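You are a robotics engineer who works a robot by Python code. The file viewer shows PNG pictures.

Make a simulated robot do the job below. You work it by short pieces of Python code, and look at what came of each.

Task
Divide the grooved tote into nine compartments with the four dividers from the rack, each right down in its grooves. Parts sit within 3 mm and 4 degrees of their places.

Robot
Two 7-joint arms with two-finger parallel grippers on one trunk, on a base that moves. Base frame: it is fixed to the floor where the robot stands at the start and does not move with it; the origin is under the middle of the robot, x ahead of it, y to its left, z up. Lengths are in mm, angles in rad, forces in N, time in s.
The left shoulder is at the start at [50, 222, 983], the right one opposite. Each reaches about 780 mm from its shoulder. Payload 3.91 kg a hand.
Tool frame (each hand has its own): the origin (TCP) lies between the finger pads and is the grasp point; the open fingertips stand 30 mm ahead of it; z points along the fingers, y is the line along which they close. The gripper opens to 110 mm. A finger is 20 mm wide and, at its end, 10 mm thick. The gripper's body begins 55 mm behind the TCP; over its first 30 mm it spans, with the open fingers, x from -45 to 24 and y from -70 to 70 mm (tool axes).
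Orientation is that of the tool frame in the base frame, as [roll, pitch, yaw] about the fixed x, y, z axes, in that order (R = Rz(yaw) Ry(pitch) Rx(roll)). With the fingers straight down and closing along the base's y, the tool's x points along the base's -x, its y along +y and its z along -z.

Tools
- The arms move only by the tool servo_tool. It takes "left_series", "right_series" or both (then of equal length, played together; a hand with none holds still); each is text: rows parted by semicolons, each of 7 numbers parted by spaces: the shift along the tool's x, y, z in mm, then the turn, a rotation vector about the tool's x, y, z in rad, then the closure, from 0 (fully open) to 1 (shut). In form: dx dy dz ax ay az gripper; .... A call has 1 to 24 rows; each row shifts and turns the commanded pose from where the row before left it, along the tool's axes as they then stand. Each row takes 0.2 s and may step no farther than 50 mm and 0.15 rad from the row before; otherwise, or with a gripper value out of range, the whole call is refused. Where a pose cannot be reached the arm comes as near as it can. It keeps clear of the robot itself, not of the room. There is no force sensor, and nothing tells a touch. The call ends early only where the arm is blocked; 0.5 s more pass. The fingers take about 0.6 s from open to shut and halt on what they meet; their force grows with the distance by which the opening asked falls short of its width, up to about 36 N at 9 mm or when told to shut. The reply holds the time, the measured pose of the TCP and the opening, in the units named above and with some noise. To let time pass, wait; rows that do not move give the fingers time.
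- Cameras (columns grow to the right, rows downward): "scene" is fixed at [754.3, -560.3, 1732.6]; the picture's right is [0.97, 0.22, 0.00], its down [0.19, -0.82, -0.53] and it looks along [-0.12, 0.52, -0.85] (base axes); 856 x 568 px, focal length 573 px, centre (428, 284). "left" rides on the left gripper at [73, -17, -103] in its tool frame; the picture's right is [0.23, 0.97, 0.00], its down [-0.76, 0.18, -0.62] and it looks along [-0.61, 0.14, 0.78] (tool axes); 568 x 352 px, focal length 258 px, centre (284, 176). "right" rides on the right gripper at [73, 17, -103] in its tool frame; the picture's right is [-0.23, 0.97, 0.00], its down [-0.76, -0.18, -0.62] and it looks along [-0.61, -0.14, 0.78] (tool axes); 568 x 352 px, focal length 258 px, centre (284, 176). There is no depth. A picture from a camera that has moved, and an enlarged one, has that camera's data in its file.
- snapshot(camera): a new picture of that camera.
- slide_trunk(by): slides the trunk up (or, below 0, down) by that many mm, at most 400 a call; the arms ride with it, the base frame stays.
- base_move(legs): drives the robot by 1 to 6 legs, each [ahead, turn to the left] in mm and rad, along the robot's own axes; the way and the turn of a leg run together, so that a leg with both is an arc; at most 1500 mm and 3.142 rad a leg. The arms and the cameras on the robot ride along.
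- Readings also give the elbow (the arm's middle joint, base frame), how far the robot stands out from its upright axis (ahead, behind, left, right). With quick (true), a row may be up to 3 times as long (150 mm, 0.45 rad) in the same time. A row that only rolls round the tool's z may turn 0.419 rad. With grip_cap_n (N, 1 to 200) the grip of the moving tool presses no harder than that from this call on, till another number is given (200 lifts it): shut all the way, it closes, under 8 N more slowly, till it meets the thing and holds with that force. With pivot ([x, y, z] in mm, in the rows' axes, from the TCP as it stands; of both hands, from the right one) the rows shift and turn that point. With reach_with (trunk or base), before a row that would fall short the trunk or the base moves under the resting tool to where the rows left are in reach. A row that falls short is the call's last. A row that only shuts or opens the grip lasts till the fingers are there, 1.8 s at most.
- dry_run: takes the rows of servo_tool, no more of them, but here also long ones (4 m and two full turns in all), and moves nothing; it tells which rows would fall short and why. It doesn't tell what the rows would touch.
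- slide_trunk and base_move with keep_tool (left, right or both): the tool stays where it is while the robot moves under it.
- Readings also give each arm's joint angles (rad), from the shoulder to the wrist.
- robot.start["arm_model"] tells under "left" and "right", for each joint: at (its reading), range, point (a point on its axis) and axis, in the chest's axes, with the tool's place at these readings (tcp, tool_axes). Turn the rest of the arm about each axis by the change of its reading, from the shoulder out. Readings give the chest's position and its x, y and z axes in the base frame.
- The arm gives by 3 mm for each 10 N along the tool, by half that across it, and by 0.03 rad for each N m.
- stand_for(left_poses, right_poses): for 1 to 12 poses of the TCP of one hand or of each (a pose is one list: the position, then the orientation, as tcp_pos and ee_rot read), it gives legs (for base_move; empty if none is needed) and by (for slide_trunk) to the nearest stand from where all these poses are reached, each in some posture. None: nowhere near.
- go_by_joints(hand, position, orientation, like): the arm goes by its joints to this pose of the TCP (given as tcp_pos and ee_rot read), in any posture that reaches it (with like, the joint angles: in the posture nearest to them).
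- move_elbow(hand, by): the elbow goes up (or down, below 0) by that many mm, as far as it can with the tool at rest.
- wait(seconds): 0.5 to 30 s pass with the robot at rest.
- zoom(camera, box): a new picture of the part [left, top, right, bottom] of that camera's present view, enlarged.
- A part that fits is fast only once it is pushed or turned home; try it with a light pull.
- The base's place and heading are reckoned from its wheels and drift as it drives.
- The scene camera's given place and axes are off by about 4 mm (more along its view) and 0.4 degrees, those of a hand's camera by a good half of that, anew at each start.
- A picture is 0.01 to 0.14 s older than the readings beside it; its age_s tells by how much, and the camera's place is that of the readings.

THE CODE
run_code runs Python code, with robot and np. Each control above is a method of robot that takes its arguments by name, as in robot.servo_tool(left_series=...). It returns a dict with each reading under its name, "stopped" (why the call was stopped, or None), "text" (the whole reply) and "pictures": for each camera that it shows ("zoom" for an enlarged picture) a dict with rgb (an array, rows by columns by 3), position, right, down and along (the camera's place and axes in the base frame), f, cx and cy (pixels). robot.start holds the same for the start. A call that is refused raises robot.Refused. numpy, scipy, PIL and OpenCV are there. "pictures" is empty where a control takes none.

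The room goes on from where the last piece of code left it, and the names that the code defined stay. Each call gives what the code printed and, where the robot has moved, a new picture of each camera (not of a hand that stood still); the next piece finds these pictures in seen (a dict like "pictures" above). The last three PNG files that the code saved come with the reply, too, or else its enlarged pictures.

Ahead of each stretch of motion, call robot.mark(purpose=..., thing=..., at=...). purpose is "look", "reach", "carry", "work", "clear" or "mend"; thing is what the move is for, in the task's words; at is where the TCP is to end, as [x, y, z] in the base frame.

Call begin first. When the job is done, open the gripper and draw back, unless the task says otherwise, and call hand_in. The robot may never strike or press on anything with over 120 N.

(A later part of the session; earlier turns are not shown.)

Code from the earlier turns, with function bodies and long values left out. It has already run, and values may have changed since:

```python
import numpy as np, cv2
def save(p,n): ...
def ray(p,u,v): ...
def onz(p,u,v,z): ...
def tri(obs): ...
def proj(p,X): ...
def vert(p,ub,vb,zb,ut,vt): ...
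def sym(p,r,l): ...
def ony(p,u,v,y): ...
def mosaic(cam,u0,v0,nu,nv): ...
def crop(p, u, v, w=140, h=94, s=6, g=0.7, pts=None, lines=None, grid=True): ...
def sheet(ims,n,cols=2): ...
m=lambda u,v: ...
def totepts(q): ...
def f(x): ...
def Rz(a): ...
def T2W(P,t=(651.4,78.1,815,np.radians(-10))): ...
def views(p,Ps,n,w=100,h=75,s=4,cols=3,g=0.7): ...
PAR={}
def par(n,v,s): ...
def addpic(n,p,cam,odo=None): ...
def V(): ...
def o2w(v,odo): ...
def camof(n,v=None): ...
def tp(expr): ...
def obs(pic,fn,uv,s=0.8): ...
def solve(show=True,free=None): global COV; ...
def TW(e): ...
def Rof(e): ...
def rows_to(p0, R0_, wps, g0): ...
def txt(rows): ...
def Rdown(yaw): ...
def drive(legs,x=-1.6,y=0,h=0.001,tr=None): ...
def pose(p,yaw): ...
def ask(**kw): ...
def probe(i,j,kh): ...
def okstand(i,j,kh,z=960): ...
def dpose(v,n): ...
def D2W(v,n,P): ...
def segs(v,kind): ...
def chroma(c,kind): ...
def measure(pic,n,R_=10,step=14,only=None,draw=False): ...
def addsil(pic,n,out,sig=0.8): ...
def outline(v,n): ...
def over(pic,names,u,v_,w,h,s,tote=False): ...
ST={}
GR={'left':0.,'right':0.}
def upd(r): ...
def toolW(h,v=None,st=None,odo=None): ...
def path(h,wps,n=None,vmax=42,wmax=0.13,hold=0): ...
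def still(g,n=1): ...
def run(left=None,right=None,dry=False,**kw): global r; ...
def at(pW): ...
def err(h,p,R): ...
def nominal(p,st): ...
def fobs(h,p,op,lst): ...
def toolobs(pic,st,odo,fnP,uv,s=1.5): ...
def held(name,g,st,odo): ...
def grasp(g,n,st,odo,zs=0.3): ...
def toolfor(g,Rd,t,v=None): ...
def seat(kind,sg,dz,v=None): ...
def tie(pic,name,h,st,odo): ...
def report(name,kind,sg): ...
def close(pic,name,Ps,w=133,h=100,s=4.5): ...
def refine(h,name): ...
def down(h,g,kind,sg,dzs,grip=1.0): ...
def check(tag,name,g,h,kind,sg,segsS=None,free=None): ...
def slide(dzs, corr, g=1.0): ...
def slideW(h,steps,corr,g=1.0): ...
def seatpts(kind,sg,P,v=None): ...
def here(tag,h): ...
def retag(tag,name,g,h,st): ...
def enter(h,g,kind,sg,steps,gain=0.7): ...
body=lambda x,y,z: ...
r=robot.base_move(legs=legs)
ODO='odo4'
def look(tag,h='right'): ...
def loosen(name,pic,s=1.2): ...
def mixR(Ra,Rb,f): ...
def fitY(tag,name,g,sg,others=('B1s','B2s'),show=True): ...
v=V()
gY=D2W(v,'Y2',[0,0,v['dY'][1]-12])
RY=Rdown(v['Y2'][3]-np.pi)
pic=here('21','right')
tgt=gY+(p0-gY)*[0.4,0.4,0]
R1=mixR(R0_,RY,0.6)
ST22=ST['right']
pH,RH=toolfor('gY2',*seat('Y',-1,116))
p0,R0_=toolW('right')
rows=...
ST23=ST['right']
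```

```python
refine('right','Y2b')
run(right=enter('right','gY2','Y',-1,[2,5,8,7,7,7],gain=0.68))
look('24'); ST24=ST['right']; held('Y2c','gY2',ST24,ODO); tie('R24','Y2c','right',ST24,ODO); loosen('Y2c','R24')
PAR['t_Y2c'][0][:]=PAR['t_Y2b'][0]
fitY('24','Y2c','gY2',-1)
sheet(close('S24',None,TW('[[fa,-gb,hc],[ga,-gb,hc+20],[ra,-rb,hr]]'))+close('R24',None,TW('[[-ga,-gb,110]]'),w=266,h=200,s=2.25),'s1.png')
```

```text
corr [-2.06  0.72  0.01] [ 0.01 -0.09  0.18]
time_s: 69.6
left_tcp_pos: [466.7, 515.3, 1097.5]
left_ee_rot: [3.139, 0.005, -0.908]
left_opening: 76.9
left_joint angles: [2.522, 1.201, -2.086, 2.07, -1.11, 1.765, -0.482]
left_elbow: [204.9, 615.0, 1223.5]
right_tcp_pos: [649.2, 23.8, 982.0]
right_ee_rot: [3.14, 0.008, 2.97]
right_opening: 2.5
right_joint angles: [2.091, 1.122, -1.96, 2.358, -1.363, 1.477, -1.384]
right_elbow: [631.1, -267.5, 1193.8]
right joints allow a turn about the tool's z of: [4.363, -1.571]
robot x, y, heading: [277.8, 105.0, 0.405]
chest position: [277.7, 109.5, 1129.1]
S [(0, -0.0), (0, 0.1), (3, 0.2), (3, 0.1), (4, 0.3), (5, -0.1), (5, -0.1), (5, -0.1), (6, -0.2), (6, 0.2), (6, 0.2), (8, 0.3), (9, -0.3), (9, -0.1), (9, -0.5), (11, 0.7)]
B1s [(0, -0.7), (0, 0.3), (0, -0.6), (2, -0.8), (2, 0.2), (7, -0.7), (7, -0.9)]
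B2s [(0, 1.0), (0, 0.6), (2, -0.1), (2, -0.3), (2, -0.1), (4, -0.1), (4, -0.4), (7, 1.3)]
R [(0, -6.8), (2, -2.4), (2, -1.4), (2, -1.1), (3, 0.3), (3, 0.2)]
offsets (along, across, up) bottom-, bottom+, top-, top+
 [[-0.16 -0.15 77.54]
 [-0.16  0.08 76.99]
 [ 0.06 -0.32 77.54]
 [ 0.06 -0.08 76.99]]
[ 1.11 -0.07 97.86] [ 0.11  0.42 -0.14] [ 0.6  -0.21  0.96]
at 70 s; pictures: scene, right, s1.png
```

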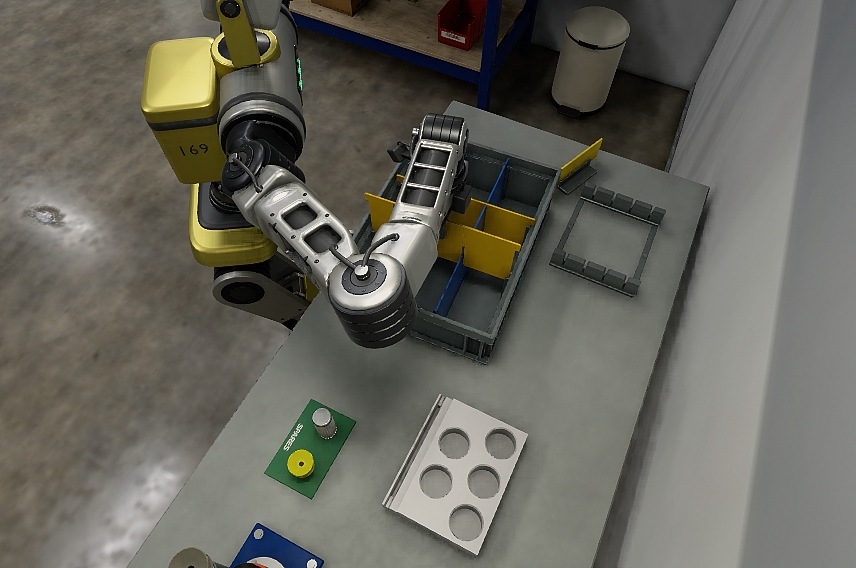

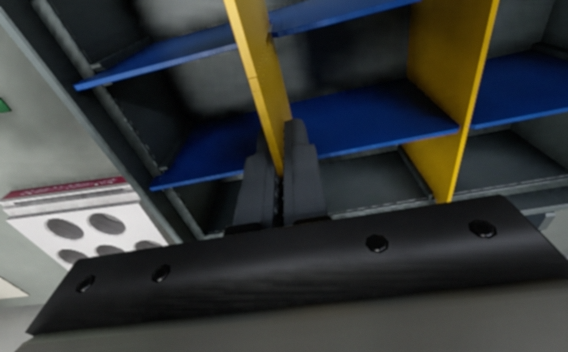

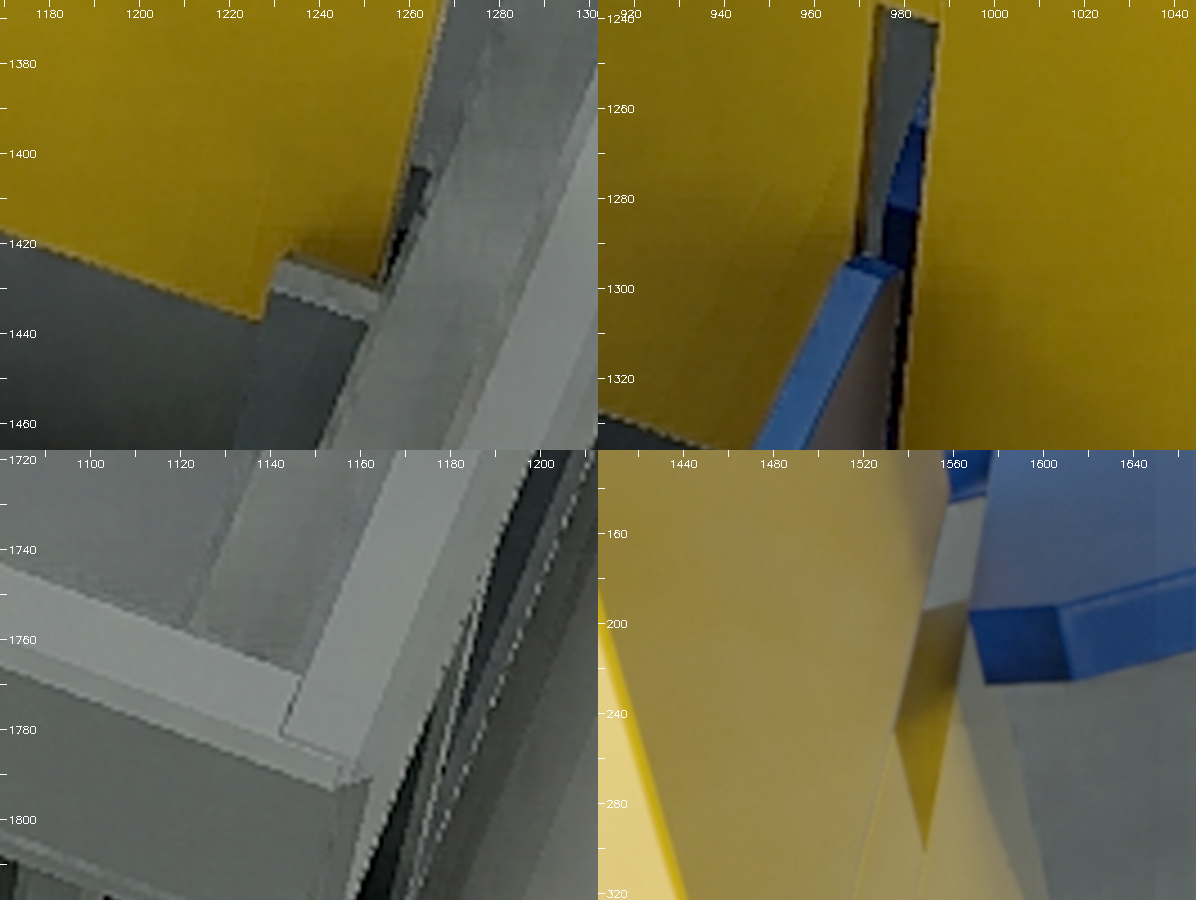

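```python
refine('right','Y2c')
run(right=slideW('right',[10,10,11,14,16,11,7.7],[0,0.1]))
look('25')
v=V(); L,H=v['dY'][:2]; P=seatpts('Y',-1,[[-L,0,H],[L,0,H]])
q=camof('S25'); a=[crop(q,*proj(q,X),w=133,h=100,s=4.5,pts=[proj(q,X)]) for X in P]
X=seatpts('Y',-1,[v['dims'][0],0,H]); a+=[crop(q,*proj(q,X),w=133,h=100,s=4.5,pts=[proj(q,X)])]; X=TW('[ra,-rb,hr]'); a+=[crop(q,*proj(q,X),w=133,h=100,s=4.5,pts=[proj(q,X)])]
sheet(a,'s1.png')
```

```text
time_s: 71.3
left_tcp_pos: [466.5, 515.4, 1097.6]
left_ee_rot: [3.139, 0.005, -0.908]
left_opening: 76.9
left_joint angles: [2.513, 1.208, -2.093, 2.08, -1.121, 1.754, -0.48]
left_elbow: [205.4, 614.7, 1225.4]
right_tcp_pos: [649.5, 25.0, 904.5]
right_ee_rot: [3.141, 0.005, 2.97]
right_opening: 2.5
right_joint angles: [1.873, 1.096, -2.077, 2.354, -1.646, 1.307, -1.335]
right_elbow: [642.5, -255.0, 1170.2]
right joints allow a turn about the tool's z of: [4.189, -1.571]
robot x, y, heading: [277.8, 105.0, 0.405]
chest position: [277.5, 110.0, 1133.2]
at 71 s; pictures: scene, right, s1.png
```

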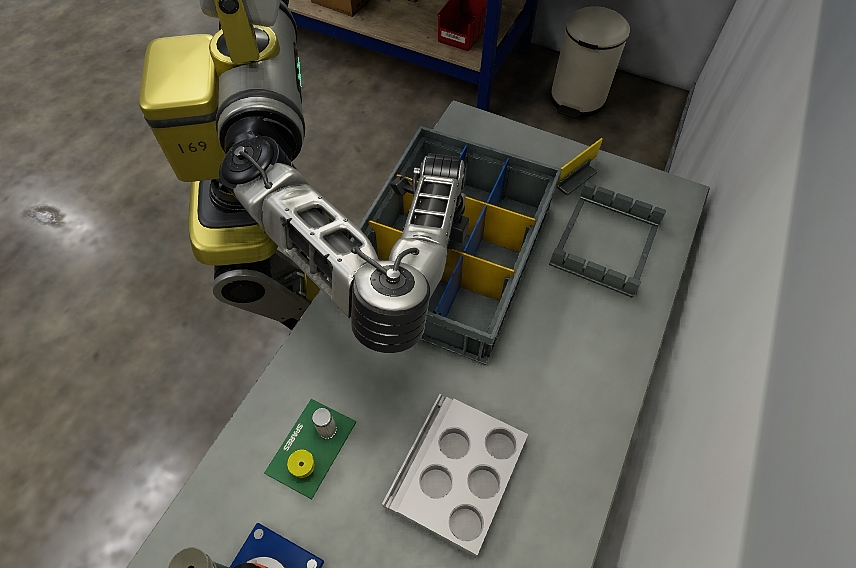

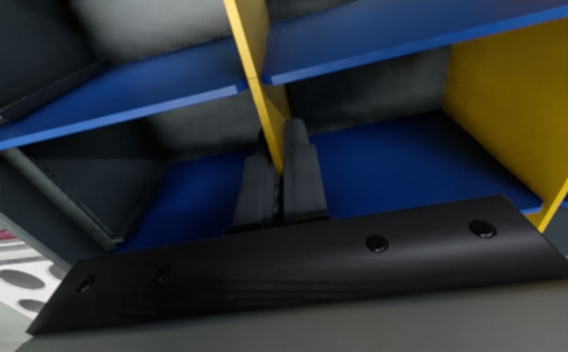

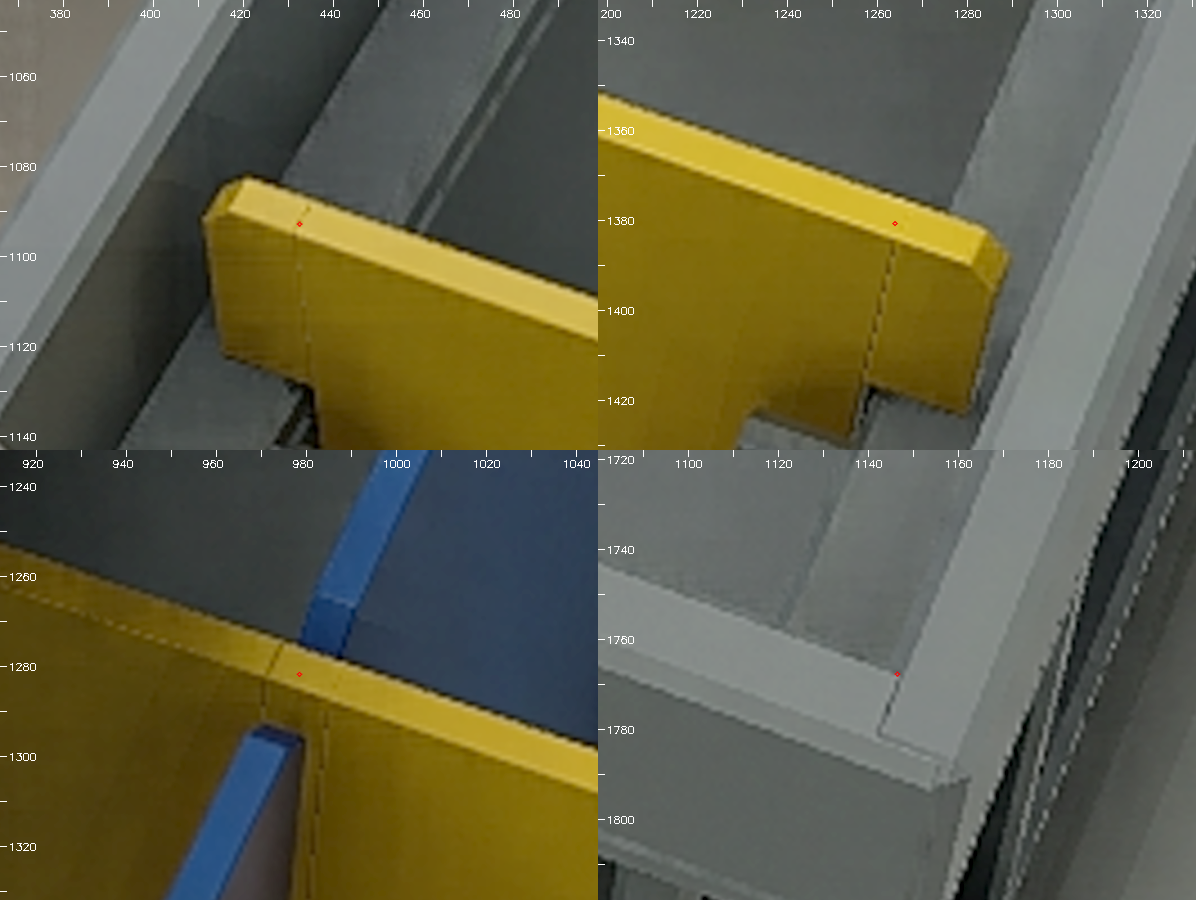

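```python
p0,R0_=toolW('right'); park=np.array([560,-250,1090.])
rows=[np.r_[0,0,-1.5,0,0,0,0.78]]; GR['right']=0.78
rows+=path('right',[(p0+[0,0,55],R0_,0.78),(p0+[-5,-30,125],R0_,0.6),(park,R0_,0.0)])
run(right=rows,dry=True)
robot.mark(purpose='clear',thing='second yellow divider',at=at(park))
run(right=rows)
look('26')
v=V(); q=camof('S26'); a=[]
for kind in 'BY':
    L,H=v['d'+kind][:2]
    for sg in(-1,1):
        for X in seatpts(kind,sg,[[-L,0,H],[L,0,H]]): a.append(crop(q,*proj(q,X),w=90,h=90,s=3.6,pts=[proj(q,X)]))
sheet(a,'s1.png',4)
sheet([crop(q,870,1200,w=1550,h=1550,s=0.65,g=0.7,grid=False)],'s2.png',1)
```

```text
13 every row is in reach
time_s: 77.0
left_tcp_pos: [466.5, 515.3, 1098.0]
left_ee_rot: [3.141, 0.005, -0.908]
left_opening: 76.9
left_joint angles: [2.522, 1.201, -2.082, 2.066, -1.108, 1.768, -0.482]
left_elbow: [206.6, 617.0, 1222.1]
right_tcp_pos: [559.8, -250.5, 1090.3]
right_ee_rot: [3.137, 0.013, 2.972]
right_opening: 107.8
right_joint angles: [1.285, 2.473, -0.843, 2.304, -1.028, 1.789, -2.592]
right_elbow: [294.1, -342.5, 1202.8]
right joints allow a turn about the tool's z of: [5.585, -0.524]
robot x, y, heading: [277.8, 105.0, 0.405]
chest position: [278.2, 109.2, 1128.6]
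at 77 s; pictures: scene, right, s1.png, s2.png
```

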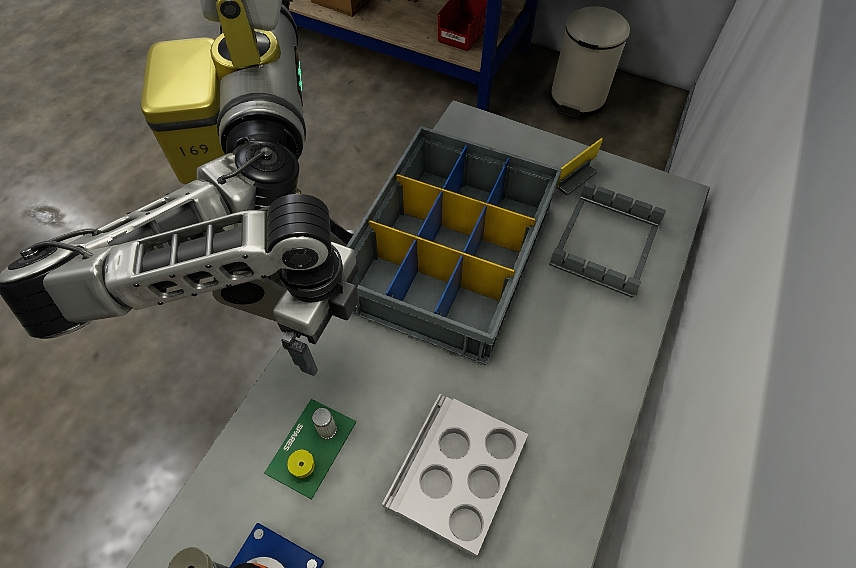

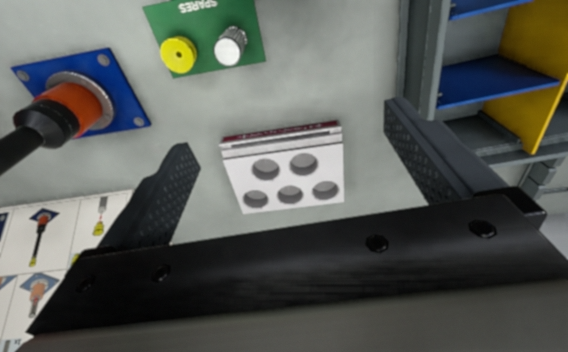

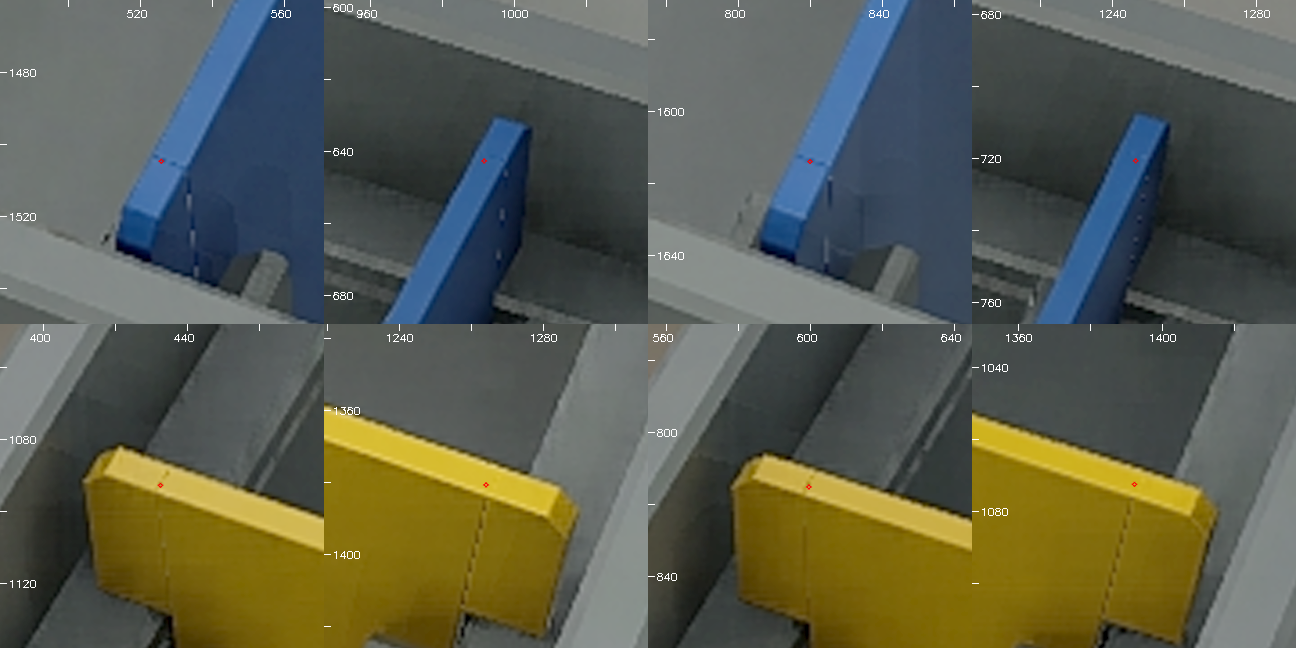

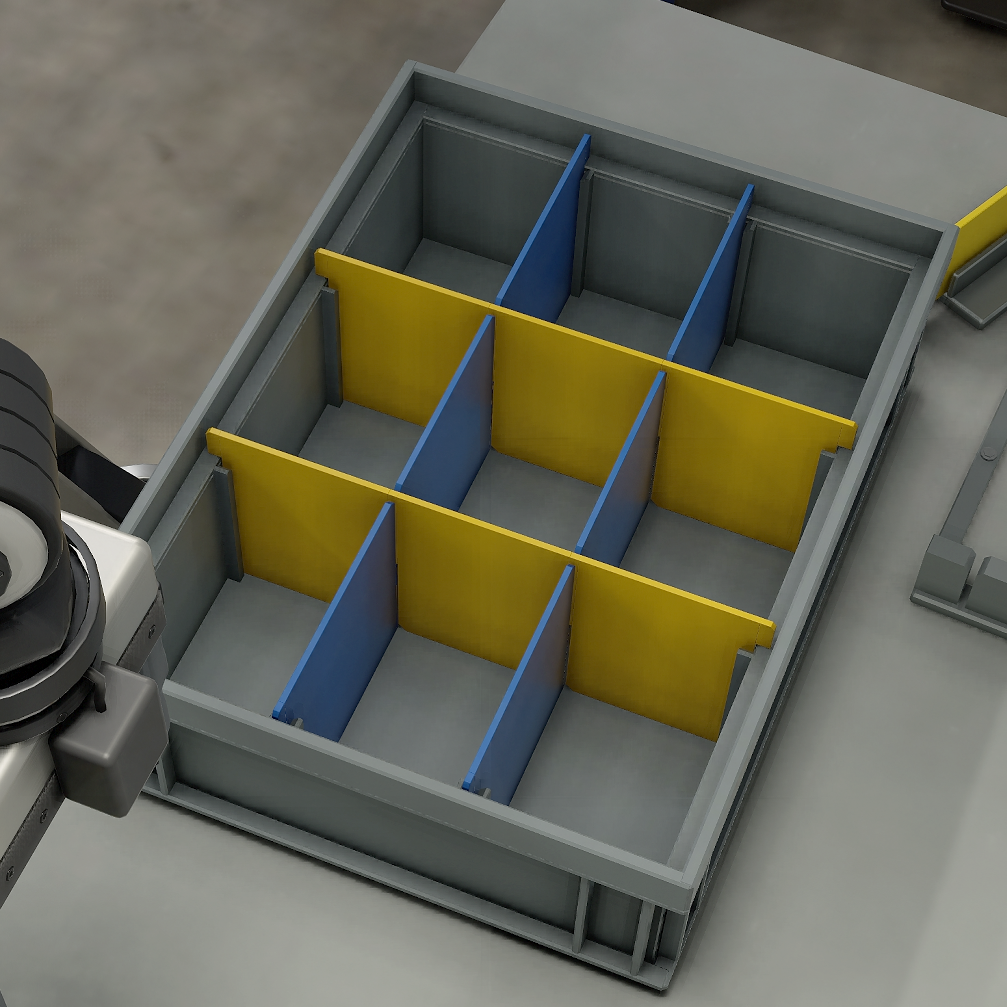

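Request:
hand_in()

```text
Handed in.
```

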